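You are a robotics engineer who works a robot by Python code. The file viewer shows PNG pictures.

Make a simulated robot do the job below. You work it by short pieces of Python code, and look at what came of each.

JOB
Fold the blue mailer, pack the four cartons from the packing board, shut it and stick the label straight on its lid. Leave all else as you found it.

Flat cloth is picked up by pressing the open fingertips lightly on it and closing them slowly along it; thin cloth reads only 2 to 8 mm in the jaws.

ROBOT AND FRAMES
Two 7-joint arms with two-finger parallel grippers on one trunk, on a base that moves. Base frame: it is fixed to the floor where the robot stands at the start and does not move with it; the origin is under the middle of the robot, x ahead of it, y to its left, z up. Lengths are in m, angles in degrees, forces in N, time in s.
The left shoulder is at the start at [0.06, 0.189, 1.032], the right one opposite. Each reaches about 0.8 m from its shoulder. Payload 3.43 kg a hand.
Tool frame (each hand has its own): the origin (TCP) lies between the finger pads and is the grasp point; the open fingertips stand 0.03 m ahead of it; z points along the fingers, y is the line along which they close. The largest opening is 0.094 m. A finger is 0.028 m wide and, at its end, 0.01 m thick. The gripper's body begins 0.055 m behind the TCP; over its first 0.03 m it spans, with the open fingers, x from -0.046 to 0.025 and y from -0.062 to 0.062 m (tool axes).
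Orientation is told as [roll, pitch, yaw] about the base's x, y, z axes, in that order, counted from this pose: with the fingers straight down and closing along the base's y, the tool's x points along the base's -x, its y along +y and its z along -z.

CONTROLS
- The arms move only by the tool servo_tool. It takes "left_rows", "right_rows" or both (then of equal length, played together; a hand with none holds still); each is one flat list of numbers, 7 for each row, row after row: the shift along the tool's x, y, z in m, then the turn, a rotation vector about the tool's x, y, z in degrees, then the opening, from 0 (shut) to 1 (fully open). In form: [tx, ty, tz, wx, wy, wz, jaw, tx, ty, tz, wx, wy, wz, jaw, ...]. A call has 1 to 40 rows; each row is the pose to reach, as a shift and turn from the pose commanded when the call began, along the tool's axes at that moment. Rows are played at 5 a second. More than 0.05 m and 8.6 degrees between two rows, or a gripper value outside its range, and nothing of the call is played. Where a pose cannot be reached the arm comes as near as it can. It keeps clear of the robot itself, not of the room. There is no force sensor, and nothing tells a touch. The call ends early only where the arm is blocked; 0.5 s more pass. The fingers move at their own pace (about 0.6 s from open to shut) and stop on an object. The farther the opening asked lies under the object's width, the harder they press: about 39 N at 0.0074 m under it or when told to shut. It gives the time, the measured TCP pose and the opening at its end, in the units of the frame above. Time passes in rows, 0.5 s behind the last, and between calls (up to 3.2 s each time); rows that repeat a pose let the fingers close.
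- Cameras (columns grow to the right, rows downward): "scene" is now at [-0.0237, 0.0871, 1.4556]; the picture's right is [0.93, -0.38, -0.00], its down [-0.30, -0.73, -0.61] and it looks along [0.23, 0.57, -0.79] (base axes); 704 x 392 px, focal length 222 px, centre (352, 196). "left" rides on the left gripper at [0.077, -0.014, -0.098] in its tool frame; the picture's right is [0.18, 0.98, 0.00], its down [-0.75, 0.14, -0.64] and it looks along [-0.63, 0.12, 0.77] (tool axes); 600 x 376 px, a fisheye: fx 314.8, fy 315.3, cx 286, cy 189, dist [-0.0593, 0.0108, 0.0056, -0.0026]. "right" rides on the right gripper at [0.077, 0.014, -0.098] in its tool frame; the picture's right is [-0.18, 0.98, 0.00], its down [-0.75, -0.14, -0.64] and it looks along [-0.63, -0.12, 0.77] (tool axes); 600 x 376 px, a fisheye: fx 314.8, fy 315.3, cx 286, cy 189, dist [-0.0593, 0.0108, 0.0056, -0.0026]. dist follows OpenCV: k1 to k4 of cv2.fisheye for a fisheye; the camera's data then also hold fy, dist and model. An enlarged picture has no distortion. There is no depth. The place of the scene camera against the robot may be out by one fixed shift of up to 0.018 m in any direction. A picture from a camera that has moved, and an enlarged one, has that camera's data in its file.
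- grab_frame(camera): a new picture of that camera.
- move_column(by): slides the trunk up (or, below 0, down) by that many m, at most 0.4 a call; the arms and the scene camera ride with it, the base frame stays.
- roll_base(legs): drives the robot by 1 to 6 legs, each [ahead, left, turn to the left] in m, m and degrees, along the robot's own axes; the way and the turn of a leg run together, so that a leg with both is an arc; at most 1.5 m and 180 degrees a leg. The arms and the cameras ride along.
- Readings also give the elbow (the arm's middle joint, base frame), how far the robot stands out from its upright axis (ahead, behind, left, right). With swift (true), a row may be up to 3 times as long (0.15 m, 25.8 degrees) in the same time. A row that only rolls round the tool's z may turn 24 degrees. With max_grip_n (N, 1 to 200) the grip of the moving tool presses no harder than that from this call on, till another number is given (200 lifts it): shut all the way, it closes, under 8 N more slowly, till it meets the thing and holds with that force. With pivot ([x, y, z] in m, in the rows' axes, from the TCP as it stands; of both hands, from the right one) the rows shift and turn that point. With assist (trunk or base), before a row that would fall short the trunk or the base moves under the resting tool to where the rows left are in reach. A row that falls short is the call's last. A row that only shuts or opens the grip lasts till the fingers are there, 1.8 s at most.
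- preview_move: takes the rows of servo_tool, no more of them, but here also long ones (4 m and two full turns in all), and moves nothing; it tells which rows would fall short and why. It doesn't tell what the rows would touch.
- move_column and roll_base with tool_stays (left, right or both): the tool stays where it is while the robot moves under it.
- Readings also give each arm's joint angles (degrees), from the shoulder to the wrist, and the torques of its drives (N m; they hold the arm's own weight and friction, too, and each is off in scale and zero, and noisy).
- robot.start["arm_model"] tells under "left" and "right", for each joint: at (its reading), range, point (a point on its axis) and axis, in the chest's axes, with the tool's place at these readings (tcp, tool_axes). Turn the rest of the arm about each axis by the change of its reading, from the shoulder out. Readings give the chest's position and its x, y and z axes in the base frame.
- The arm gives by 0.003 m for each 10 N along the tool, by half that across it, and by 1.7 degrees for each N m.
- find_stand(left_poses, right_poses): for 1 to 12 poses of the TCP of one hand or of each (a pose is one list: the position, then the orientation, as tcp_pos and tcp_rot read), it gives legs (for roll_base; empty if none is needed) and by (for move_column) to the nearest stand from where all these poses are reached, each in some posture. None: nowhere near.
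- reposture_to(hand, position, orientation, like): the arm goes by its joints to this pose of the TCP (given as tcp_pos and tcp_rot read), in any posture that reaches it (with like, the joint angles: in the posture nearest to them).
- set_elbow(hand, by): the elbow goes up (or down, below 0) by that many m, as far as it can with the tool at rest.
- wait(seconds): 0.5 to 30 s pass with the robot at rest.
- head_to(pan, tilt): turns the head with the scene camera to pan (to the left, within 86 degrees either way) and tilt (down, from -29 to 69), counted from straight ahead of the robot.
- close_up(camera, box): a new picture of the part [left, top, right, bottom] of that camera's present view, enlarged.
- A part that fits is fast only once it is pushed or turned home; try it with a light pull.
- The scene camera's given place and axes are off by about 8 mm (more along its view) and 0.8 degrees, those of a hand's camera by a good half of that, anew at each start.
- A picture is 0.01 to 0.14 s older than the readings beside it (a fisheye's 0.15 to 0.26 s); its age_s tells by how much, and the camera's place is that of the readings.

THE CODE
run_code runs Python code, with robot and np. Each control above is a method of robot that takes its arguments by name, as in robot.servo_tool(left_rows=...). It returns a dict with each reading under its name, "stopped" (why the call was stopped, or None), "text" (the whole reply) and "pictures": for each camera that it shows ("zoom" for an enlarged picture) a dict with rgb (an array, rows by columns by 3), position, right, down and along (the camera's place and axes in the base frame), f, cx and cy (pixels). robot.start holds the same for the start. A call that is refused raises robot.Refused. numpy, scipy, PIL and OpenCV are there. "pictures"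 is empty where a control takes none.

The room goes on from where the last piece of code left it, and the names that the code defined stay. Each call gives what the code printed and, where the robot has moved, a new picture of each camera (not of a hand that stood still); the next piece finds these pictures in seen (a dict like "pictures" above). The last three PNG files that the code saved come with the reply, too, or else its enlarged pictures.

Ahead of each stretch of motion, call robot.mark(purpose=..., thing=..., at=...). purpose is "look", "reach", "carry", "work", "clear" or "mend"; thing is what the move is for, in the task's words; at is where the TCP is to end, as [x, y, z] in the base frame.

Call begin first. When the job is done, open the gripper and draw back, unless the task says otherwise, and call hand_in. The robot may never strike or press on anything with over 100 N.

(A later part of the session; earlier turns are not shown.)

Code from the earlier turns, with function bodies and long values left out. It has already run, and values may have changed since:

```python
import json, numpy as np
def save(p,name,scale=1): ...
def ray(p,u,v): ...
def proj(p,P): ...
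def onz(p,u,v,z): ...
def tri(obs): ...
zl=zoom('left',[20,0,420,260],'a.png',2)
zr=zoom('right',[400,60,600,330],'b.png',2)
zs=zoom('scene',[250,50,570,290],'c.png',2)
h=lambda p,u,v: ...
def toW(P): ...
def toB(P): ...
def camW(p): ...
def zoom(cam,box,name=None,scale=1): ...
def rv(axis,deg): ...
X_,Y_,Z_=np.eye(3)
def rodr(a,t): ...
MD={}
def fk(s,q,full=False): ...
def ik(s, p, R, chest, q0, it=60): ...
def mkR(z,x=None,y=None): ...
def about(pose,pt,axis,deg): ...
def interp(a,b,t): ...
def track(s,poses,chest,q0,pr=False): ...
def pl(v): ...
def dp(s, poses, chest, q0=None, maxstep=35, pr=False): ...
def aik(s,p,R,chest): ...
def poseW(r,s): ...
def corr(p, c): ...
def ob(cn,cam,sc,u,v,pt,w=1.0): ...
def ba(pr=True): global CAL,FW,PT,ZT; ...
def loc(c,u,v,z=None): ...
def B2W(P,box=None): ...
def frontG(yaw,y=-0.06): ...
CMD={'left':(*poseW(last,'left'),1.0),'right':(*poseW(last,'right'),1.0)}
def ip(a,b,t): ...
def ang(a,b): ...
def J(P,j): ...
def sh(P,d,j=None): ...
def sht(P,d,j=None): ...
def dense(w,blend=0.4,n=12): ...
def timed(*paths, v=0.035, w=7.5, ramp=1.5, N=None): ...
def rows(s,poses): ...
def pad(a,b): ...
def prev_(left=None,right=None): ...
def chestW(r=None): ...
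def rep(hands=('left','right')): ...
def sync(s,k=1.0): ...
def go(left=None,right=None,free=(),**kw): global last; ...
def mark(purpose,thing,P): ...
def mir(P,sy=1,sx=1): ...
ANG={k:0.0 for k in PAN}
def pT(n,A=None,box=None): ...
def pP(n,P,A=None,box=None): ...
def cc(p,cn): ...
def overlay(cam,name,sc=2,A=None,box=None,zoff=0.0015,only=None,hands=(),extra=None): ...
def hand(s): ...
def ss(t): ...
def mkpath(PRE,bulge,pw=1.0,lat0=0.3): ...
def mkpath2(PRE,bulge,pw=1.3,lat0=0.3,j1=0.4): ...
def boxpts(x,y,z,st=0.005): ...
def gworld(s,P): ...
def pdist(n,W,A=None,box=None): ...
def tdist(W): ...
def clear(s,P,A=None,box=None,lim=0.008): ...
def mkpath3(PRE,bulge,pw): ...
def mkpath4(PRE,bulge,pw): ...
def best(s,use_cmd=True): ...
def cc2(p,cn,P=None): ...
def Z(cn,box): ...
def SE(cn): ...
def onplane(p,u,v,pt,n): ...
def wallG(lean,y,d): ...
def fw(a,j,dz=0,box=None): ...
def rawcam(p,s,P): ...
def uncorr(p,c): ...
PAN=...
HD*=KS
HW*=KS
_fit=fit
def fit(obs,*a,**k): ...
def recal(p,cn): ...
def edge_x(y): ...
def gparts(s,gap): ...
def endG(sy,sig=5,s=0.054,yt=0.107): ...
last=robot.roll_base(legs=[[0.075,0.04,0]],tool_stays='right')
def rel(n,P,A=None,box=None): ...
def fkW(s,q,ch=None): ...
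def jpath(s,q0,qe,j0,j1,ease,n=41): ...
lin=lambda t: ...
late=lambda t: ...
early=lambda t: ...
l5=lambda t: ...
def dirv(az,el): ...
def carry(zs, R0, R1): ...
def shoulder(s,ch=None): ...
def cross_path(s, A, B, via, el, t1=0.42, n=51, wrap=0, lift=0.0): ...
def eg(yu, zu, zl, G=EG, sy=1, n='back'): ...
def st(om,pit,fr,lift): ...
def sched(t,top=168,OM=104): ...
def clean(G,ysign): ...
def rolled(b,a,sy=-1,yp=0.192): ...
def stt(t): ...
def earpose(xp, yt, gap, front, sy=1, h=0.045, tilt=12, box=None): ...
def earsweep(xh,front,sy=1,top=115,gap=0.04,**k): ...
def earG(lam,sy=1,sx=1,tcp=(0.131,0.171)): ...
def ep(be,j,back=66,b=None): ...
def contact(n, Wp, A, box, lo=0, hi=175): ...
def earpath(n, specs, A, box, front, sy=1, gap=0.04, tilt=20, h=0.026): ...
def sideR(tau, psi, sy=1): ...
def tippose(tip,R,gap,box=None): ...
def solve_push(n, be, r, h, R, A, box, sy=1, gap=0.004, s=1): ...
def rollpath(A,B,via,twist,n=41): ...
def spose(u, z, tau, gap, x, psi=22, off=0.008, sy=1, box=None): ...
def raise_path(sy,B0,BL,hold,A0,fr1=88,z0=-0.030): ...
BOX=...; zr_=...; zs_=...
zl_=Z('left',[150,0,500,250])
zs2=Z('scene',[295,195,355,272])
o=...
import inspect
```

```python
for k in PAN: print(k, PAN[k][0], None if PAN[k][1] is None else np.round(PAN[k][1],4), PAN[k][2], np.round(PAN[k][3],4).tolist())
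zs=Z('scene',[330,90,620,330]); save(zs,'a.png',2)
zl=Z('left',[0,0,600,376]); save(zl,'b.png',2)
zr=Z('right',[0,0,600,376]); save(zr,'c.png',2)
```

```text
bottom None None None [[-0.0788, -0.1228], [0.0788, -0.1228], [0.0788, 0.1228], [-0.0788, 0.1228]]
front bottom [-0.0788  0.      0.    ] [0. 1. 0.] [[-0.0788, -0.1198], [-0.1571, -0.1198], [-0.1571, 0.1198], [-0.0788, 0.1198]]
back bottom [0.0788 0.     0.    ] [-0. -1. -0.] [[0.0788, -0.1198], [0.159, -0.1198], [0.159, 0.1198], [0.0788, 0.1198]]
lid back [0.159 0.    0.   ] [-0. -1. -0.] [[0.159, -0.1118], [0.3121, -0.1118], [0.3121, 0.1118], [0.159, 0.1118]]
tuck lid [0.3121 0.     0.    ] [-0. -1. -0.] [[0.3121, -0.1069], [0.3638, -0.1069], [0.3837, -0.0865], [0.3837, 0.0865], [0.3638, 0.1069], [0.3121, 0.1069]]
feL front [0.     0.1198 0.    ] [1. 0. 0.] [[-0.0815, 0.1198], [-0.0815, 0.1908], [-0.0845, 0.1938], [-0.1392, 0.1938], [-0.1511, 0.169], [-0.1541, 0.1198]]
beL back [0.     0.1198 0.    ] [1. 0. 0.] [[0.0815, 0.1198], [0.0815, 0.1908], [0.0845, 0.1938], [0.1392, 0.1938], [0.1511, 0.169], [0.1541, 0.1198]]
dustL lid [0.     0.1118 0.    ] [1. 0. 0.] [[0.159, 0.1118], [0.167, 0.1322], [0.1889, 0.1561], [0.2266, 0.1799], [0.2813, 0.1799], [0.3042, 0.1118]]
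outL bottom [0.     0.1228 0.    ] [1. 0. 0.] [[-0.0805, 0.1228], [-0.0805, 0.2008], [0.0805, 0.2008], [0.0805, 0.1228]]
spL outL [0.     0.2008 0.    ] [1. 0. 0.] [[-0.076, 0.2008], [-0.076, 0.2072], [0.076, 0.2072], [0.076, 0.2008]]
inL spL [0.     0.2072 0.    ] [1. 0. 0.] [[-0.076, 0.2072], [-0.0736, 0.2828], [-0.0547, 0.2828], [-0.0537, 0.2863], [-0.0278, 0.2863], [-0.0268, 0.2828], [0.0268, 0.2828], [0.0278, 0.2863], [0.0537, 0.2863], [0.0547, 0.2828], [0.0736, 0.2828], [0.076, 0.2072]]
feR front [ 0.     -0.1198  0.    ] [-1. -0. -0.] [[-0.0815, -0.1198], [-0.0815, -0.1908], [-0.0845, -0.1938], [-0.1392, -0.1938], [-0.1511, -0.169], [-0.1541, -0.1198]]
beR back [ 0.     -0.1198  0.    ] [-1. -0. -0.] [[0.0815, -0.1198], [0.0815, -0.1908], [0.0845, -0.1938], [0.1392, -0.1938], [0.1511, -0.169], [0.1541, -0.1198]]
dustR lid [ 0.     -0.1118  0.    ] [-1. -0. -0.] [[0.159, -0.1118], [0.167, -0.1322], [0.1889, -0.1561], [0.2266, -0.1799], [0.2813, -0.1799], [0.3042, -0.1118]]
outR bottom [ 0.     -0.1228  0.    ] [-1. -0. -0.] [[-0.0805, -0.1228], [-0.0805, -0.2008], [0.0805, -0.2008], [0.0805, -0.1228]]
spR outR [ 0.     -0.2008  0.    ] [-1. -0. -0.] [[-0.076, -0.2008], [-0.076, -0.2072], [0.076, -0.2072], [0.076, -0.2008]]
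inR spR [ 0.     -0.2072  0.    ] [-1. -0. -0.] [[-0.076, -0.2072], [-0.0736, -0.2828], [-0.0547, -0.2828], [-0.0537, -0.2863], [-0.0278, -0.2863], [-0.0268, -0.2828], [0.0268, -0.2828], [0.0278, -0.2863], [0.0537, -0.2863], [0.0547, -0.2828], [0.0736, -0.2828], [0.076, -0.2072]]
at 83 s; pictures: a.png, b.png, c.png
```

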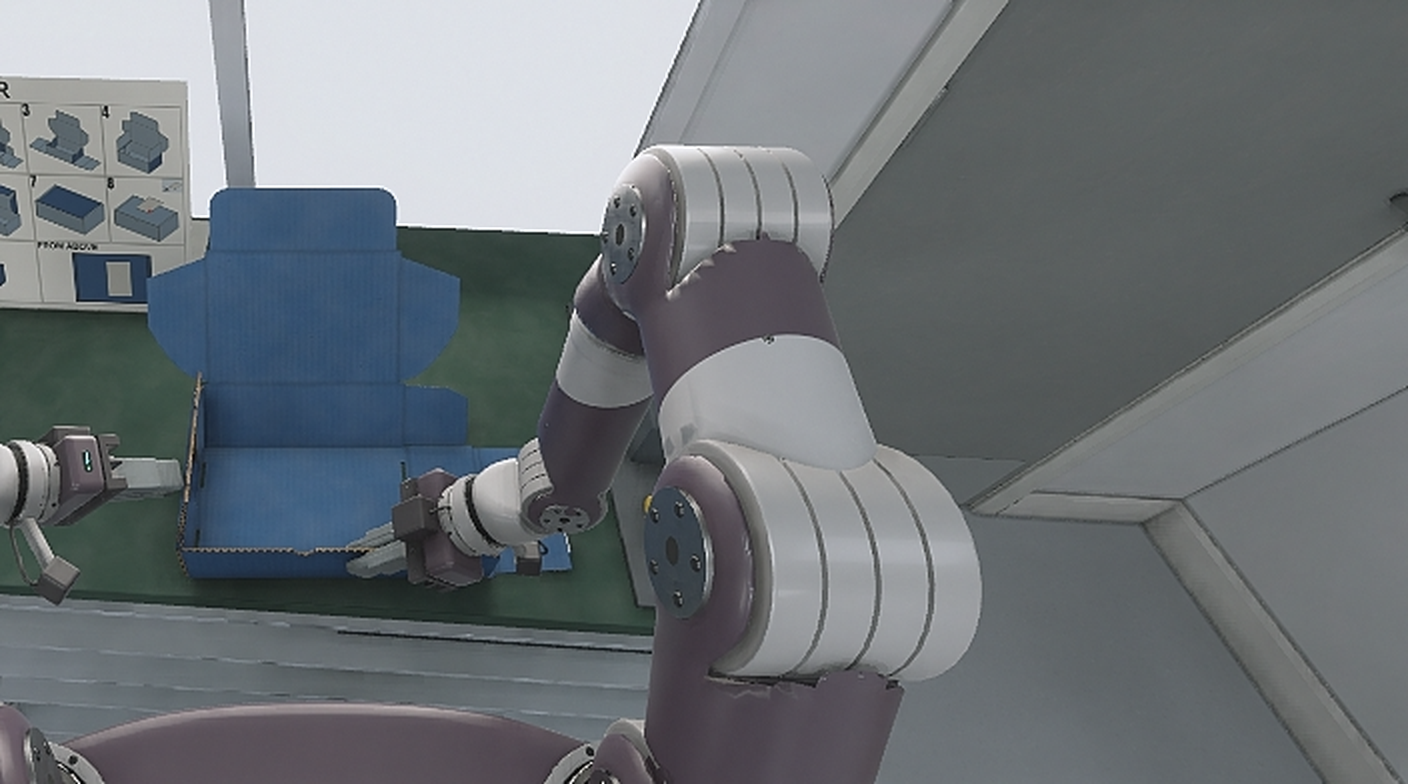

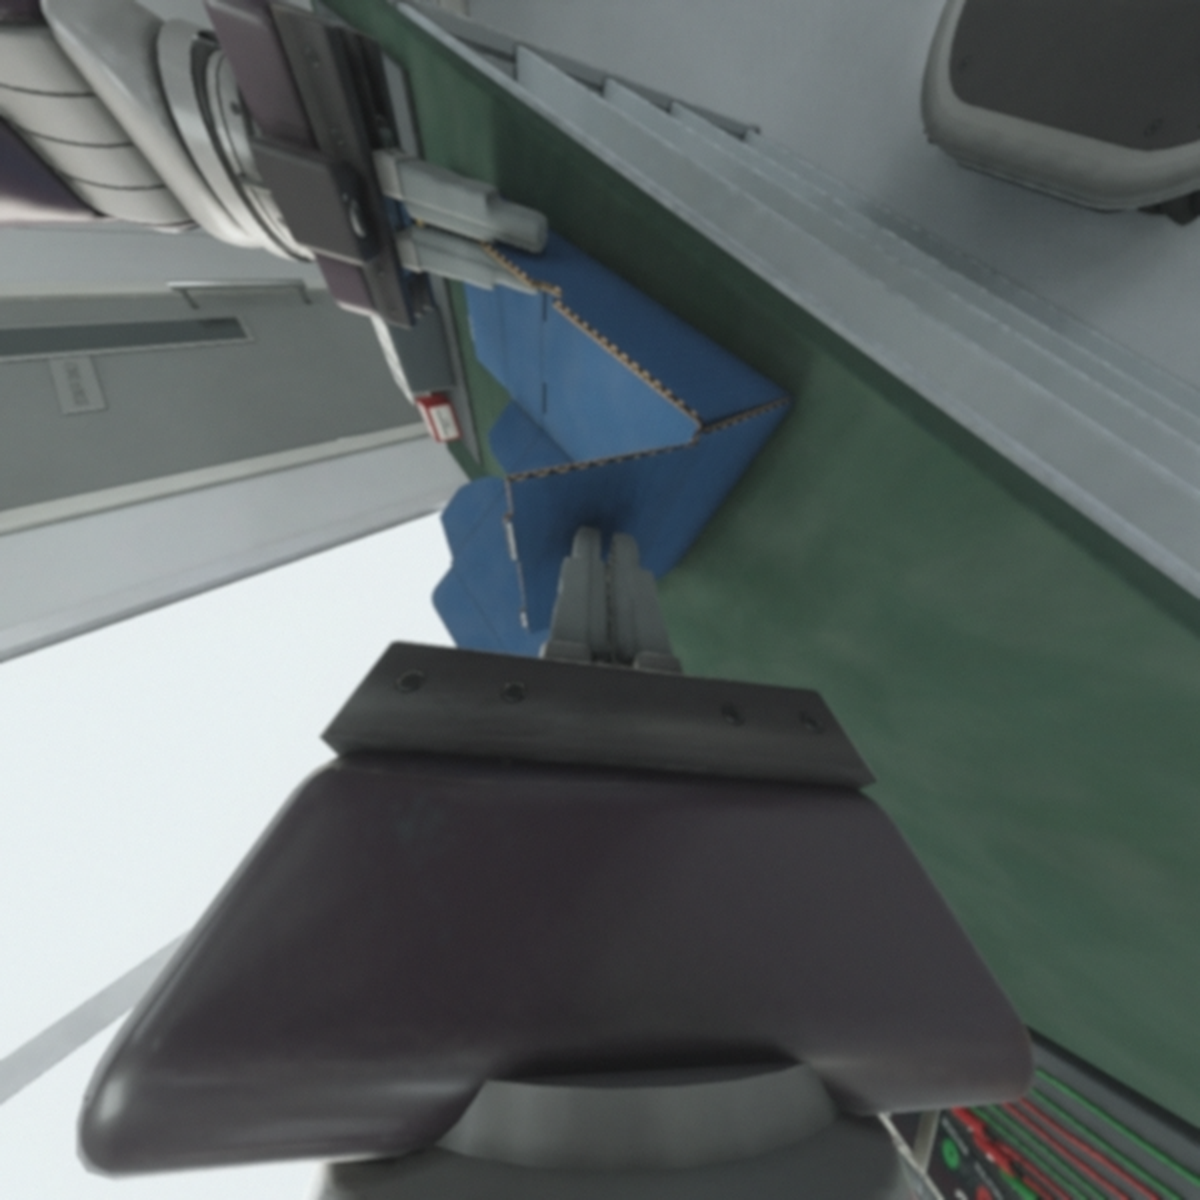

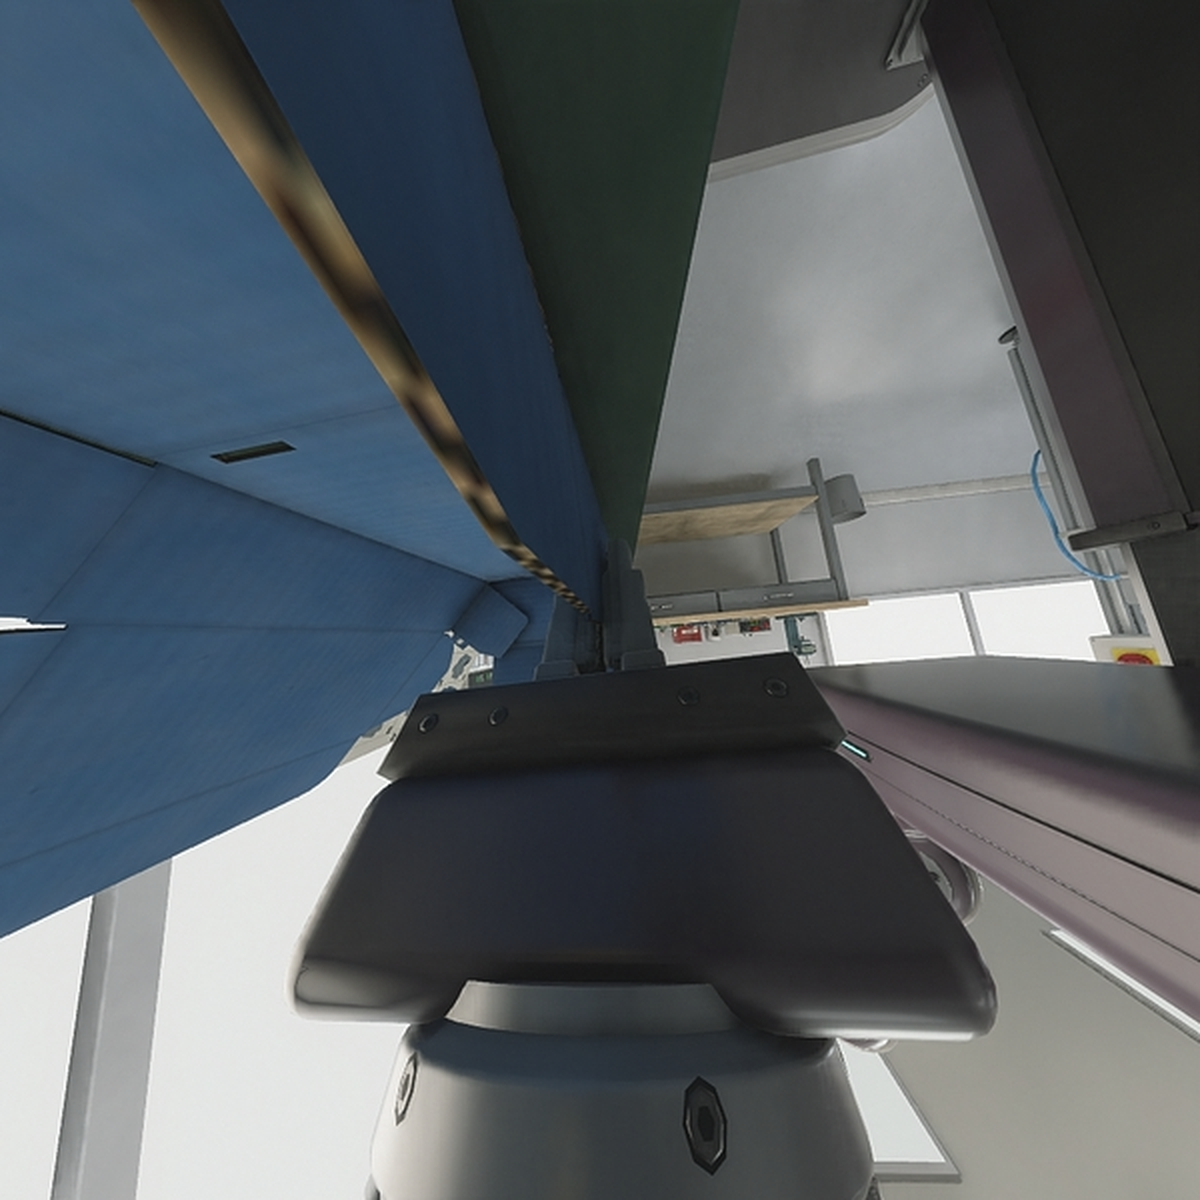

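```python
def rollpose(phi,r,tau,psi,gap,x,sy=1,box=None,u0=0.0,s='left',sp=None):
    # inner finger presses the inner wall's outer face at radius r, wall rolled by phi
    R=sideR(tau,psi,sy); f=np.radians(phi); fs=f/2 if sp is None else np.radians(sp)
    N=np.array([0,sy*np.cos(f),np.sin(f)]); d=np.array([0,-sy*np.sin(f),np.cos(f)])
    c=np.array([x,sy*(HW+u0-0.0065*np.sin(fs)),0.078+0.0065*np.cos(fs)])+r*d+0.0012*N
    G=gparts(s,gap); F=G['f-' if sy>0 else 'f+']; F=F[F[:,2]>0.02]; Fw=F@R.T; e=Fw@-N; w=np.exp((e-e.max())/0.0012); sel=(Fw*w[:,None]).sum(0)/w.sum(); sel=sel-N*(e.max()-sel@-N)
    p=c-sel; p[0]=x-0.03*R[0,2]
    return J(B2W((p,R),box),gap/0.094)
def outer_u(P,sy=1,box=None,s='left',zmax=0.080):
    b=BOX if box is None else box
    W=gworld(s,P)['f+' if sy>0 else 'f-']; L=(W-b[0])@b[1]; m=L[:,2]<zmax
    return ((sy*L[m,1]).min()-HW-0.0012 if m.any() else None, L[:,2].min())
for phi,r,tau,gap in[(14,0.044,48,0.006),(30,0.046,46,0.03),(45,0.048,42,0.055),(60,0.05,36,0.06),(75,0.05,30,0.06),(90,0.05,24,0.058),(105,0.05,18,0.054),(120,0.05,12,0.05),(135,0.05,7,0.044),(150,0.052,3,0.035),(165,0.054,0,0.024),(180,0.055,0,0.013)]:
    P=rollpose(phi,r,tau,24,gap,-0.03); A=dict(ANG,spL=phi/2,inL=phi/2,outL=90,back=90)
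    print(phi,np.round(P[0],4),outer_u(P),clear('left',P,A))
print(CMD['left'][0],poseW(last,'left')[0])
zr=Z('right',[120,120,300,270]); save(zr,'a.png',1)
```

```text
14 [0.4318 0.2015 1.0017] (None, np.float64(0.10898275650400191)) f+/inL:7.1 f-/inL:-0.3
30 [0.4318 0.1951 0.9928] (None, np.float64(0.09078229012468708)) f-/inL:-0.3
45 [0.4318 0.1901 0.9824] (np.float64(0.008479962379244414), np.float64(0.07166070392007573)) f-/inL:-0.3
60 [0.4318 0.1798 0.9779] (np.float64(0.004676863227279636), np.float64(0.06662561193793559)) f+/feL:7.4 f+/outL:4.4 f+/spL:6.5 f-/inL:-0.3
75 [0.4318 0.1715 0.9714] (np.float64(0.0009542059232467909), np.float64(0.06168469747869376)) f+/feL:3.6 f+/outL:0.7 f+/spL:6.0 f-/inL:-0.3
90 [0.4318 0.1652 0.9632] (np.float64(-0.0017638917909423917), np.float64(0.056138102348558094)) f+/feL:0.9 f+/outL:-1.4 f+/spL:5.2 f-/inL:-0.3
105 [0.4318 0.1611 0.9544] (np.float64(-0.0034158383254208405), np.float64(0.05044913991280808)) f+/feL:-0.7 f+/outL:-1.5 f+/spL:4.0 f-/inL:-0.3
120 [0.4318 0.1601 0.9452] (np.float64(-0.002274713441647598), np.float64(0.044553764072610136)) f+/feL:0.4 f+/outL:-1.5 f+/spL:4.0 f-/inL:-0.3
135 [0.4318 0.1616 0.9362] (np.float64(-0.0003840468149699588), np.float64(0.03838486584708567)) f+/feL:2.3 f+/outL:-0.7 f+/spL:4.0 f-/inL:-0.3
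150 [0.4318 0.1633 0.9261] (np.float64(-0.0008982261219923143), np.float64(0.030565964600633322)) f+/feL:1.8 f+/outL:-1.2 f+/spL:1.3 f+/inL:7.6 f-/inL:-0.3
165 [0.4318 0.168  0.9162] (np.float64(0.00017332187303608477), np.float64(0.022122658310340992)) f+/feL:2.9 f+/outL:-0.1 f+/spL:-0.1 f+/inL:6.3 f-/inL:-0.3
180 [0.4318 0.1776 0.9074] (np.float64(0.004100000000000013), np.float64(0.013307862244222424)) f+/feL:6.8 f+/outL:3.8 f+/spL:3.8 f-/front:7.7 f-/feL:3.2 f-/outL:6.2 f-/spL:-0.3 f-/inL:-0.3
[0.4348 0.2006 1.0025] [0.4353 0.2006 1.0031]
at 83 s; pictures: a.png
```

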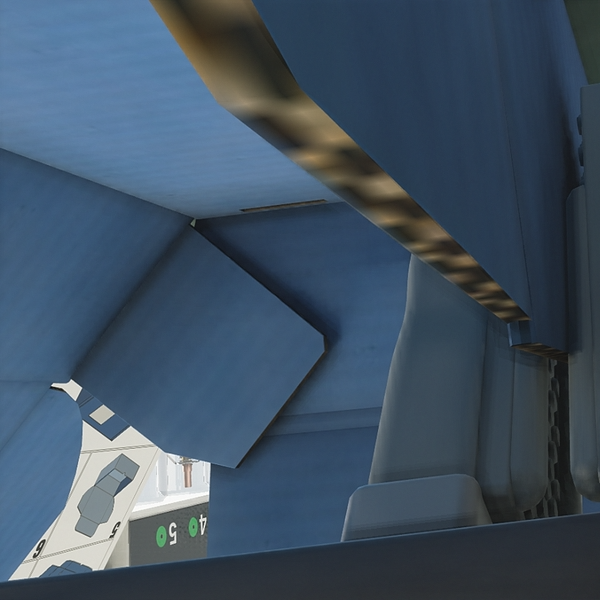

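```python
RK=np.array([(14,0.044,48,22,0.006,-0.0275),(30,0.046,46,23,0.032,-0.026),(45,0.048,42,24,0.055,-0.025),(60,0.05,36,24,0.06,-0.024),(75,0.05,30,24,0.061,-0.023),(90,0.05,24,24,0.0615,-0.022),(105,0.05,18,24,0.0585,-0.021),(120,0.05,12,24,0.053,-0.02),(135,0.05,7,24,0.045,-0.02),(150,0.05,3,24,0.035,-0.02),(165,0.05,0,24,0.0235,-0.02),(180,0.05,0,24,0.011,-0.02)])
def rollat(phi,sy=1,s='left',box=None,dx=0):
    r,tau,psi,gap,x=[np.interp(phi,RK[:,0],RK[:,i]) for i in range(1,6)]
    return rollpose(phi,r,tau,psi,gap,x+dx,sy,box,s=s)
for phi in RK[:,0]: print(phi,outer_u(rollat(phi)))
ch=chestW(); n,path=dp('left',[rollat(p) for p in np.linspace(14,180,24)],ch,np.array(last['left_joints']) if 'left_joints' in last else None)
print(n,[q.round().tolist() for q in path[::4]])
Lw=timed([CMD['left']]+[rollat(p) for p in np.linspace(18,60,15)],v=0.012,w=4)
print(len(Lw)); r=prev_(left=Lw)
print([k for k in last.keys()])
```

```text
14.0 (None, np.float64(0.10897118433453923))
30.0 (None, np.float64(0.0893563542480762))
45.0 (np.float64(0.008479962379244414), np.float64(0.07166070392007573))
60.0 (np.float64(0.004676863227279636), np.float64(0.06662561193793559))
75.0 (np.float64(0.002099002836527024), np.float64(0.06102374867264404))
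90.0 (np.float64(0.0014335173108067018), np.float64(0.05471452409779287))
105.0 (np.float64(0.0003883877397597641), np.float64(0.04921307193530844))
120.0 (np.float64(0.0006597293605538274), np.float64(0.043930029000156745))
135.0 (np.float64(-0.00013285726815021764), np.float64(0.03835402364887597))
150.0 (np.float64(0.00010177387800768662), np.float64(0.03229801540820221))
165.0 (np.float64(0.0012085980534461622), np.float64(0.025986361615497278))
180.0 (np.float64(0.0021000000000000116), np.float64(0.018307862244222428))
24 [[26.0, 32.0, 18.0, 132.0, -86.0, -52.0, 69.0], [21.0, 27.0, 27.0, 130.0, -75.0, -49.0, 61.0], [10.0, 24.0, 28.0, 132.0, -56.0, -41.0, 51.0], [-1.0, 23.0, 29.0, 132.0, -33.0, -34.0, 37.0], [-10.0, 23.0, 32.0, 129.0, -8.0, -29.0, 20.0], [-15.0, 23.0, 37.0, 124.0, 10.0, -28.0, 5.0]]
6
preview: every row is in reach
['stopped', 'text', 'time', 'left_tcp_pos', 'left_tcp_rot', 'left_finger_gap', 'left_joint angles', 'left_joint torques', 'left_elbow', 'right_tcp_pos', 'right_tcp_rot', 'right_finger_gap', 'right_joint angles', 'right_joint torques', 'right_elbow', "left joints allow a turn about the tool's z of", "right joints allow a turn about the tool's z of", 'trunk travel left (down, up)', 'robot x, y, heading', 'stands out', 'chest position', 'chest axes', 'head pan, tilt', 'pictures']
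at 83 s; pictures: scene
```

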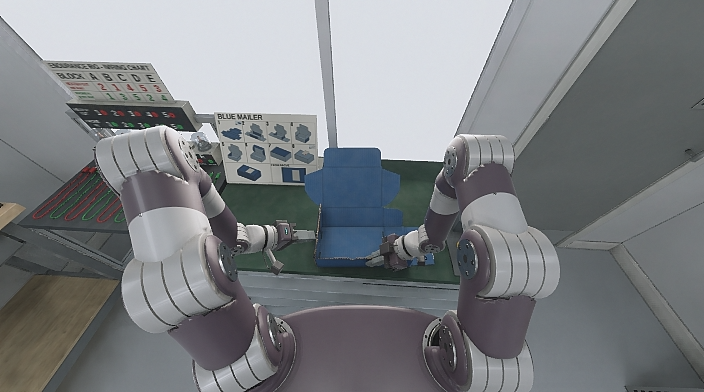

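```python
mark('work','left inner wall of the mailer',rollat(180))
go(left=Lw)
ANG.update(spL=30,inL=30)
zr=Z('right',[120,120,300,270]); save(zr,'a.png',1)
zs=Z('scene',[290,130,430,280]); overlay(zs,'b.png',2,only=['bottom','front','back','lid','outL','inL','spL'])
zl=Z('left',[150,60,450,300]); save(zl,'c.png',1.5) if False else save(zl,'c.png',2)
```

```text
t 84.3 rows 6 chest [0.074  0.042  1.1881 0.    ]
left at [0.4381 0.1795 0.9789] err mm [ 0.3 -0.3  1. ] deg [ 0.2 -0.3 -0.1] gap 0.0597 q [15.1, 20.6, 33.4, 128.6, -65.1, -43.4, 56.7] tq [-1.46, -7.97, -5.21, -0.13, -0.43, -0.8, -0.16]
at 84 s; pictures: scene, left, a.png, b.png, c.png
```

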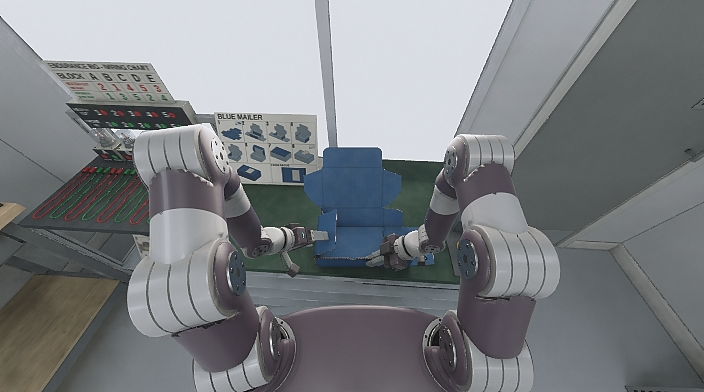

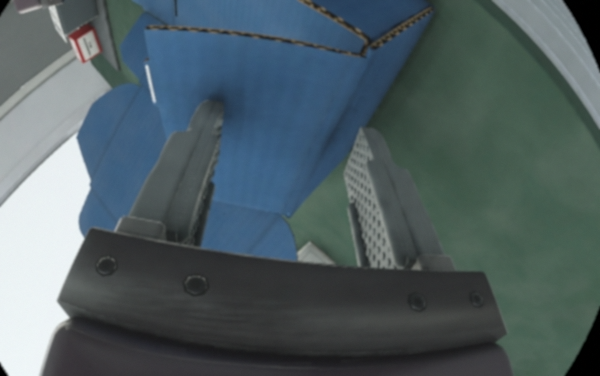

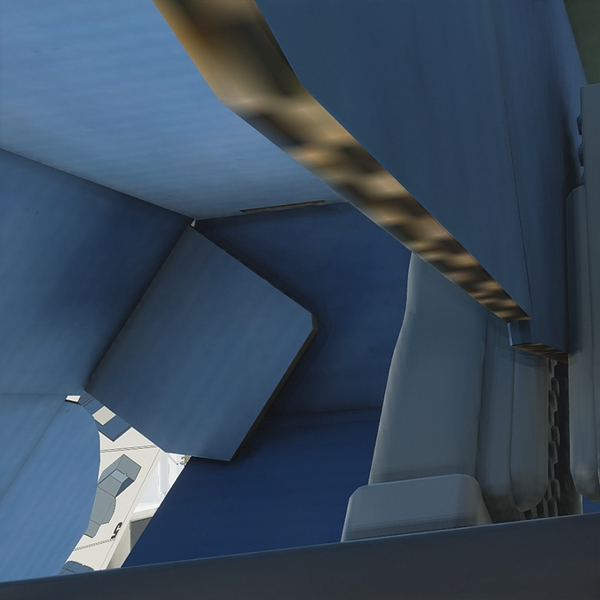

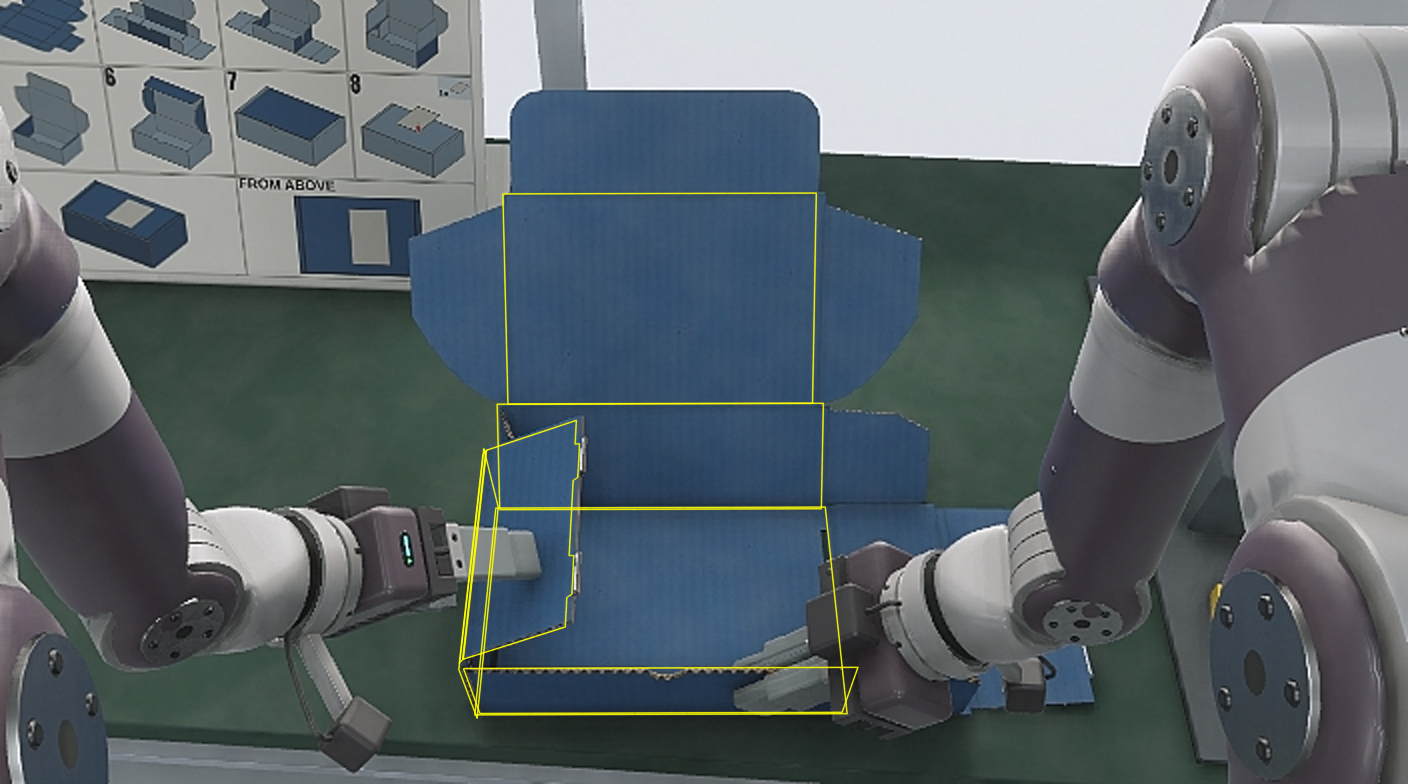

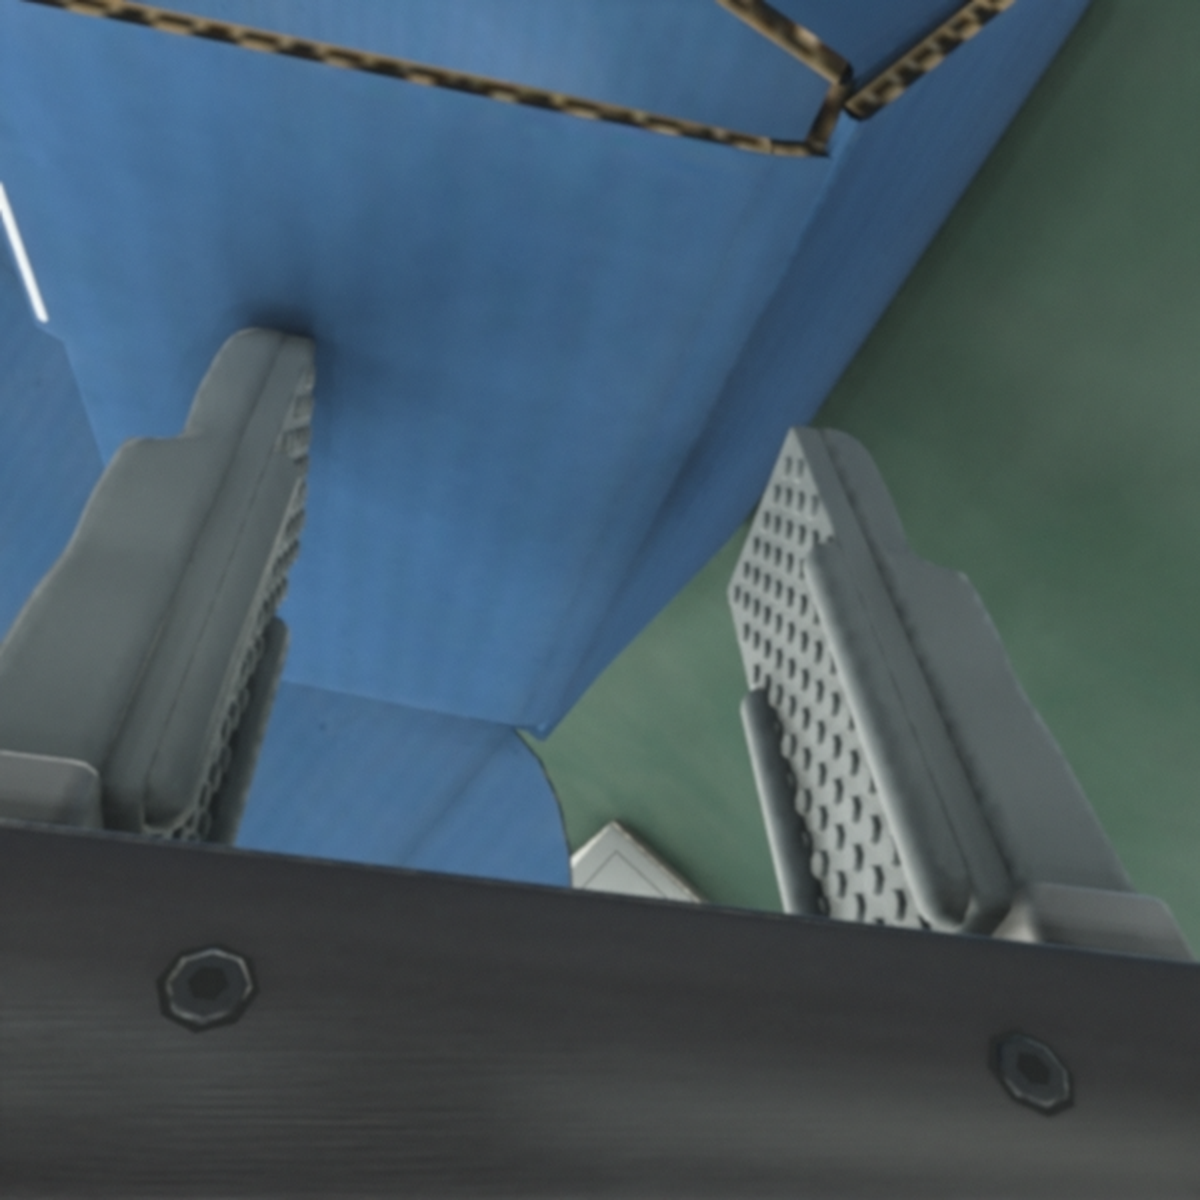

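```python
obs=[(zr,1,314,320,'beL',(0.083,0.1923)),(zr,1,231,461,'beL',(0.1392,0.1938)),(zr,1,165,456,'beL',(0.1511,0.169)),(zr,1,85,393,'beL',(0.1541,0.1198)),(zr,1,194,225,'beL',(0.0815,0.1198))]
try: print(_fit(obs,['back','beL'],[],setit=False))
except Exception as e: print(e)
overlay(zr,'a.png',2,A=dict(ANG,back=52,beL=103),only=['bottom','back','beL','outL','inL','lid','dustL'])
```

```text
box [0.474 0.056 0.861] rpy [0. 0. 0.] {'back': np.float64(51.5), 'beL': np.float64(104.0)} res mm [1.  1.1 3.1 4.5 2.1]
((array([0.474, 0.056, 0.861]), array([[1., 0., 0.],
       [0., 1., 0.],
       [0., 0., 1.]])), {'bottom': 0.0, 'front': 88, 'back': np.float64(51.52994792751562), 'lid': 0.0, 'tuck': 0.0, 'feL': 90, 'beL': np.float64(103.98046165646836), 'dustL': 0.0, 'outL': 89, 'spL': 30, 'inL': 30, 'feR': 0.0, 'beR': 0.0, 'dustR': 0.0, 'outR': 0.0, 'spR': 0, 'inR': 0.0})
at 84 s; pictures: a.png
```

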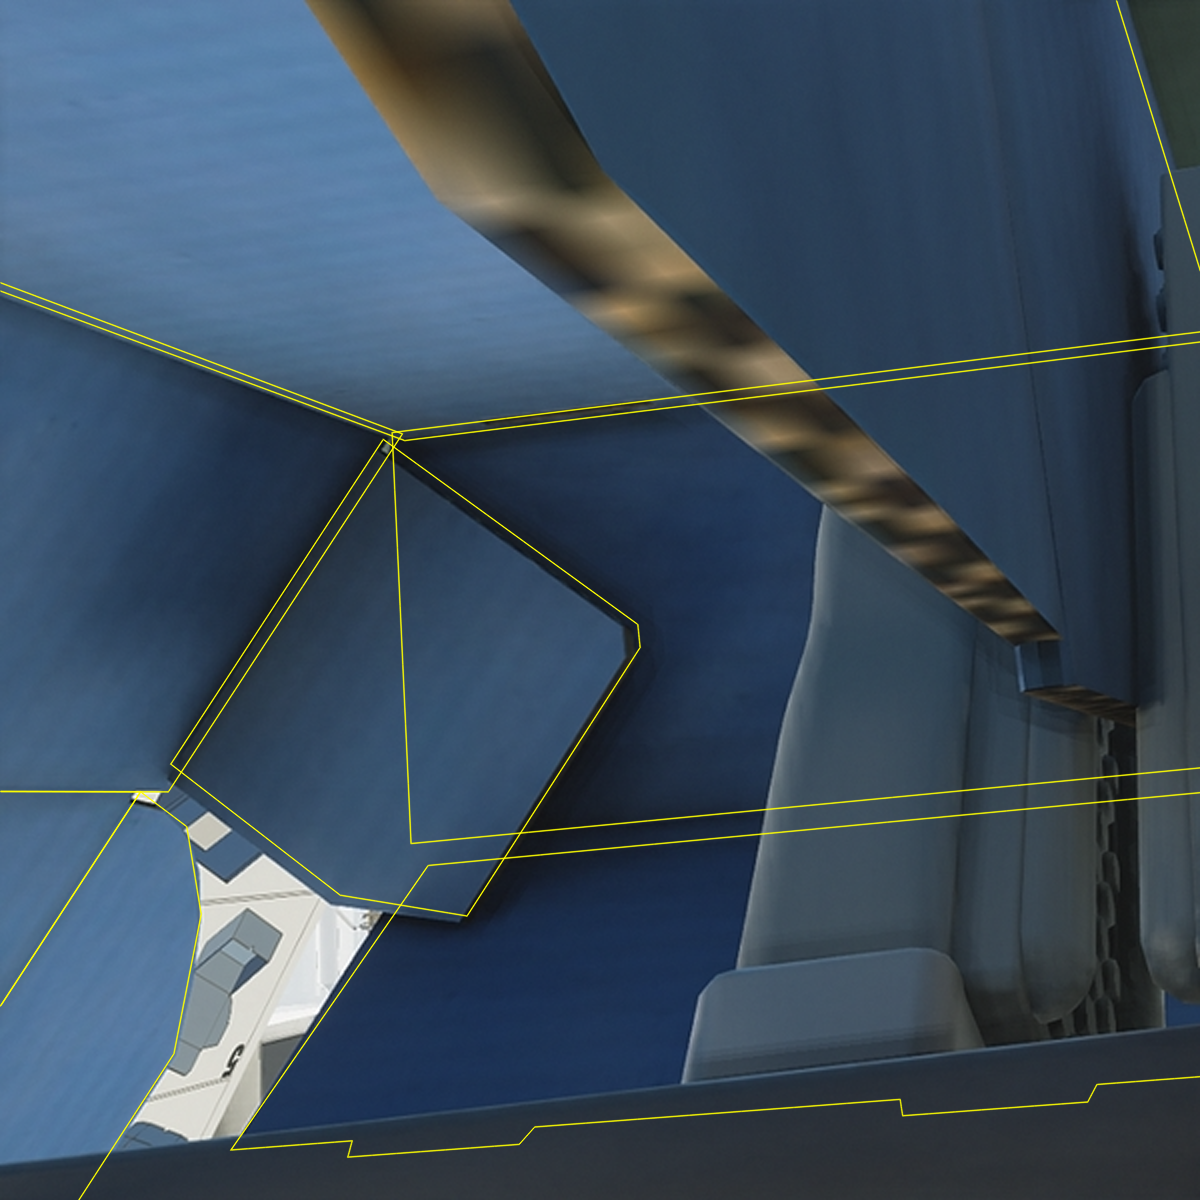

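```python
ANG.update(back=51.5,beL=104)
print(MD['right']['lo'],MD['right']['hi'])
qR=np.array(last['right_joint angles']); print(qR, CMD['right'][1].round(2))
def flapgrip(s_,y_,t,cam=-1,sy=-1):
    # flat coords; fingers point inward, tilted by t toward the back crease; cam=-1: camera toward the crease
    z=np.array([-np.sin(np.radians(t)),-sy*np.cos(np.radians(t)),0]); x=cam*np.array([np.cos(np.radians(t)),-sy*np.sin(np.radians(t)),0])
    return (np.array([HD+s_,sy*y_,0]),mkR(z,x=x))
ch=chestW()
for cam in(-1,1):
  for (s_,y_) in[(0.05,0.175),(0.125,0.148),(0.16,0.162)]:
    for t in(-20,0,20,35,50):
        g=flapgrip(s_,y_,t,cam); o=[]
        for al in(52,70,90):
            P=pP('back',g,dict(ANG,back=al)); Q=aik('right',P[0],P[1],ch)
            o.append((len(Q),int((Q[:,5]<0).sum()) if len(Q) else 0))
        print(cam,s_,t,o)
```

```text
[-129.  -18.  -26.    2. -164. -115. -172.] [129. 155.  95. 147. 164.  55. 172.]
[  2.   34.8  30.5 121.3 -82.3 -42.5 -13.3] [[ 0.02 -1.    0.03]
 [-0.75 -0.    0.66]
 [-0.66 -0.03 -0.75]]
-1 0.05 -20 [(9, 9), (8, 8), (0, 0)]
-1 0.05 0 [(10, 10), (10, 10), (10, 10)]
-1 0.05 20 [(8, 8), (10, 10), (13, 13)]
-1 0.05 35 [(9, 9), (11, 11), (14, 14)]
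-1 0.05 50 [(8, 8), (13, 13), (23, 17)]
-1 0.125 -20 [(9, 9), (12, 12), (2, 2)]
-1 0.125 0 [(10, 10), (12, 12), (13, 13)]
-1 0.125 20 [(9, 9), (11, 11), (15, 15)]
-1 0.125 35 [(0, 0), (11, 11), (16, 16)]
-1 0.125 50 [(0, 0), (12, 12), (18, 15)]
-1 0.16 -20 [(8, 8), (10, 10), (0, 0)]
-1 0.16 0 [(7, 7), (10, 10), (13, 13)]
-1 0.16 20 [(0, 0), (12, 12), (15, 15)]
-1 0.16 35 [(0, 0), (10, 10), (17, 17)]
-1 0.16 50 [(0, 0), (12, 12), (15, 15)]
1 0.05 -20 [(9, 9), (8, 8), (0, 0)]
1 0.05 0 [(10, 10), (10, 10), (10, 10)]
1 0.05 20 [(8, 8), (10, 10), (13, 13)]
1 0.05 35 [(9, 9), (11, 11), (14, 14)]
1 0.05 50 [(8, 8), (13, 13), (23, 17)]
1 0.125 -20 [(9, 9), (12, 12), (2, 2)]
1 0.125 0 [(10, 10), (12, 12), (13, 13)]
1 0.125 20 [(9, 9), (11, 11), (15, 15)]
1 0.125 35 [(0, 0), (11, 11), (16, 16)]
1 0.125 50 [(0, 0), (12, 12), (18, 15)]
1 0.16 -20 [(8, 8), (10, 10), (0, 0)]
1 0.16 0 [(7, 7), (10, 10), (13, 13)]
1 0.16 20 [(0, 0), (12, 12), (15, 15)]
1 0.16 35 [(0, 0), (10, 10), (17, 17)]
1 0.16 50 [(0, 0), (12, 12), (15, 15)]
at 84 s; pictures: none, as the robot has not moved
```

```python
def boxd(W,lo,hi):
    lo=np.array(lo);hi=np.array(hi); return np.linalg.norm(np.maximum(0,np.maximum(lo-W,W-hi)),axis=-1)
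DISP=((0.51,-0.47,0.86),(0.68,-0.32,0.965))
def fg(al,s_,y_,t,gam,gap,lid=0):
    g=flapgrip(s_,y_,t,-1); g=(g[0],g[1]@rv(X_,gam)); return J(pP('lid',g,dict(ANG,back=al,lid=lid)),gap/0.094)
P0=CMD['right']
print(fg(60,.15,.22,20,15,.08)[1].round(2))
K1=(P0[0]-0.05*P0[1][:,2]+np.array([-0.004,0,0.008]),P0[1],0.05/0.094)
K2=fg(62,0.155,0.232,20,-12,0.085); K3=fg(61,0.135,0.150,18,0,0.07)
K1b=ip(K1,K2,0.45); K1b=(K1b[0]+[0,-0.025,0.02],K1b[1],K1b[2])
print(K2[1].round(2))
way=dense([P0,(P0[0]-0.006*P0[1][:,2],P0[1],0.035/0.094),K1,K1b,K2,K3],[0,0.3,0.4,0.5,0.3,0])
Rw=timed(way,v=0.04,w=7.5)
A=dict(ANG,front=80)
n,path=dp('right',Rw,chestW(),qR); print(n,len(Rw))
for P,q in zip(Rw,path):
    G=gworld('right',P); print(P[0].round(3),round(P[2],2),q.round(),clear('right',P,A),'disp',round(min(boxd(W,*DISP).min() for W in G.values()),3))
```

```text
[[-0.47 -0.88  0.06]
 [-0.34  0.24  0.91]
 [-0.81  0.41 -0.42]]
[[-0.44 -0.83 -0.34]
 [-0.34 -0.2   0.92]
 [-0.83  0.52 -0.2 ]]
9 13
[ 0.393 -0.019  0.927] 0.09 [  2.  34.  32. 120. -83. -42. -12.] f+/front:-1.5 f-/front:7.6 disp 0.186
[ 0.392 -0.024  0.935] 0.37 [  3.  30.  36. 118. -86. -42.  -9.] f+/front:5.3 disp 0.187
[ 0.392 -0.046  0.963] 0.5 [  8.  26.  32. 122. -96. -42.  -2.]  disp 0.171
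[ 0.414 -0.071  0.979] 0.57 [  13.   27.   31.  115. -113.  -48.   13.]  disp 0.137
[ 0.443 -0.092  0.988] 0.62 [  17.   35.   22.  109. -123.  -56.   24.]  disp 0.102
[ 0.472 -0.113  0.995] 0.66 [  19.   46.   10.  104. -129.  -65.   33.]  disp 0.067
[ 0.504 -0.131  0.999] 0.71 [  20.   52.   11.   89. -133.  -76.   42.]  disp 0.039
[ 0.538 -0.146  1.001] 0.77 [  21.   62.    6.   76. -134.  -88.   51.]  disp 0.024
[ 0.573 -0.158  1.   ] 0.82 [  21.   76.   -1.   59. -132. -101.   61.]  disp 0.011
at 84 s; pictures: none, as the robot has not moved
```

```python
def armpts(s,q,ch=None):
    # elbow and wrist from joint model
    ch=ch or chestW(); return None
def chk(s,Pw,q0,A=None,box=None,ch=None,lim=0.008,every=1):
    n,path=dp(s,Pw,ch if ch is not None else chestW(),q0); print('reach',n,'of',len(Pw))
    for i,P in enumerate(Pw):
        if i%every and i<len(Pw)-1: continue
        G=gworld(s,P); a=A[i] if isinstance(A,list) else A; b=box[i] if isinstance(box,list) else box
        print(i,P[0].round(3),round(P[2],2),path[i].round() if i<n else None,clear(s,P,a,b,lim),'disp %.3f'%min(boxd(W,*DISP).min() for W in G.values()))
    return path
K2=fg(64,0.162,0.228,24,20,0.08); K3=fg(62,0.135,0.150,20,10,0.06)
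K1b=ip(K1,K2,0.45); K1b=(K1b[0]+[0,-0.02,0.02],K1b[1],K1b[2])
way=dense([P0,(P0[0]-0.006*P0[1][:,2],P0[1],0.035/0.094),K1,K1b,K2,K3],[0,0.3,0.4,0.5,0.3,0])
Rw=timed(way,v=0.04,w=7.5)
path=chk('right',Rw,qR,A)
```

```text
reach 13 of 13
0 [ 0.393 -0.019  0.927] 0.09 [  2.  34.  32. 120. -83. -42. -12.] f+/front:-1.5 f-/front:7.6 disp 0.186
1 [ 0.392 -0.024  0.934] 0.36 [  3.  30.  36. 118. -86. -42.  -9.] f+/front:5.1 disp 0.187
2 [ 0.391 -0.046  0.963] 0.5 [  8.  25.  33. 122. -96. -42.  -3.]  disp 0.172
3 [ 0.414 -0.068  0.98 ] 0.56 [  13.   25.   30.  118. -106.  -45.    8.]  disp 0.145
4 [ 0.442 -0.089  0.99 ] 0.61 [  17.   27.   29.  112. -114.  -50.   18.]  disp 0.117
5 [ 0.472 -0.108  0.998] 0.65 [  19.   29.   29.  103. -119.  -55.   27.]  disp 0.089
6 [ 0.504 -0.125  1.004] 0.69 [  21.   32.   31.   93. -121.  -61.   35.]  disp 0.063
7 [ 0.537 -0.14   1.007] 0.73 [  22.   36.   33.   82. -122.  -67.   43.]  disp 0.040
8 [ 0.571 -0.153  1.007] 0.78 [  23.   45.   25.   77. -122.  -71.   49.]  disp 0.027
9 [ 0.606 -0.163  1.006] 0.82 [  23.   51.   24.   65. -121.  -76.   58.]  disp 0.019
10 [ 0.621 -0.14   0.996] 0.76 [  20.   57.   23.   57. -119.  -80.   63.] f-/dustR:5.5 disp 0.036
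11 [ 0.617 -0.105  0.984] 0.67 [  17.   62.   20.   58. -117.  -82.   64.] f-/dustR:-1.4 disp 0.055
12 [ 0.616 -0.094  0.98 ] 0.64 [  16.   63.   22.   56. -116.  -83.   65.] f-/dustR:-1.4 disp 0.052
at 84 s; pictures: none, as the robot has not moved
```

```python
K2=fg(63,0.164,0.230,25,20,0.085); K3=fg(60,0.135,0.150,20,7,0.075)
K1b=ip(K1,K2,0.45); K1b=(K1b[0]+[0,-0.02,0.02],K1b[1],K1b[2])
way=dense([P0,(P0[0]-0.006*P0[1][:,2],P0[1],0.035/0.094),K1,K1b,K2,K3],[0,0.3,0.4,0.5,0.3,0])
Rw=timed(way,v=0.04,w=7.5)
Rc=[fg(60.5,0.135,0.148,20,3,0.04),fg(61,0.135,0.148,20,0,0.0),fg(61.5,0.135,0.148,20,0,0.0),fg(62,0.135,0.148,20,0,0.0)]
Rw1=Rw+Rc
path=chk('right',Rw1,qR,A)
r=prev_(right=Rw1)
```

```text
reach 17 of 17
0 [ 0.393 -0.019  0.927] 0.09 [  2.  34.  32. 120. -83. -42. -12.] f+/front:-1.5 f-/front:7.6 disp 0.186
1 [ 0.392 -0.025  0.935] 0.37 [  3.  30.  35. 119. -86. -42.  -9.] f+/front:5.3 disp 0.186
2 [ 0.392 -0.047  0.964] 0.5 [  8.  26.  32. 122. -96. -42.  -3.]  disp 0.171
3 [ 0.416 -0.07   0.98 ] 0.57 [  13.   27.   28.  119. -107.  -45.    8.]  disp 0.143
4 [ 0.445 -0.091  0.991] 0.62 [  17.   29.   26.  113. -114.  -50.   18.]  disp 0.114
5 [ 0.475 -0.11   0.999] 0.67 [  19.   32.   25.  105. -119.  -55.   27.]  disp 0.086
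6 [ 0.508 -0.127  1.004] 0.72 [  21.   35.   25.   96. -122.  -61.   36.]  disp 0.060
7 [ 0.542 -0.143  1.007] 0.77 [  22.   39.   26.   85. -123.  -66.   44.]  disp 0.038
8 [ 0.577 -0.156  1.007] 0.83 [  23.   45.   26.   73. -123.  -71.   52.]  disp 0.026
9 [ 0.612 -0.165  1.006] 0.88 [  23.   53.   23.   62. -122.  -77.   61.]  disp 0.018
10 [ 0.624 -0.14   0.995] 0.86 [  20.   61.   20.   55. -121.  -82.   67.]  disp 0.035
11 [ 0.621 -0.106  0.982] 0.81 [  17.   65.   21.   49. -119.  -86.   70.] f-/dustR:7.5 disp 0.049
12 [ 0.62  -0.094  0.978] 0.8 [  15.   67.   21.   48. -118.  -88.   70.] f-/dustR:7.5 disp 0.044
13 [ 0.619 -0.092  0.978] 0.43 [  15.   72.   16.   46. -119.  -92.   72.] f-/lid:2.7 f-/dustR:-1.5 disp 0.038
14 [ 0.618 -0.092  0.979] 0.0 [  15.   75.   14.   43. -120.  -96.   73.] f-/dustR:2.7 disp 0.034
15 [ 0.617 -0.092  0.98 ] 0.0 [  15.   74.   16.   42. -120.  -95.   73.] f-/dustR:3.7 disp 0.035
16 [ 0.616 -0.092  0.98 ] 0.0 [  15.   73.   18.   41. -120.  -95.   72.] f-/dustR:4.8 disp 0.036
preview: every row is in reach
at 84 s; pictures: scene
```

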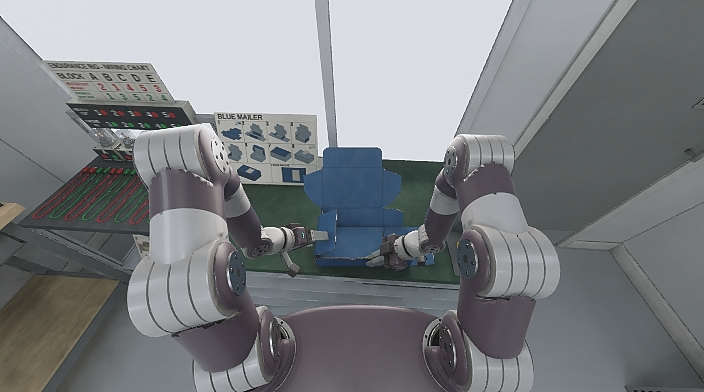

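```python
way=dense([P0,(P0[0]-0.006*P0[1][:,2],P0[1],0.035/0.094),K1,K1b,K2],[0,0.3,0.4,0.5,0])
Rw=timed(way,v=0.04,w=7.5)
mark('reach','right lid flap, to pull the back wall upright',K3)
go(right=Rw)
zs=Z('scene',[290,130,430,280]); overlay(zs,'a.png',2,only=['bottom','front','back','lid','dustR','outL','inL','spL'])
overlay(SE('right'),'b.png',2,hands=[hand('right')],only=['bottom','front','back','lid','dustR','beR','inL'])
zl=Z('left',[150,0,450,240]); overlay(zl,'c.png',2,only=['front','inL','outL','spL'])
```

```text
t 87.7 rows 11 chest [0.0754 0.0406 1.1875 0.    ]
right at [ 0.629  -0.1738  1.0085] err mm [1.7 0.2 1.4] deg [ 0.1 -0.1  0.1] gap 0.0849 q [23.0, 65.9, -2.1, 74.4, -121.1, -76.6, 61.5] tq [-0.12, -16.16, -6.27, -2.37, 0.4, -0.83, -0.05]
at 88 s; pictures: scene, right, a.png, b.png, c.png
```

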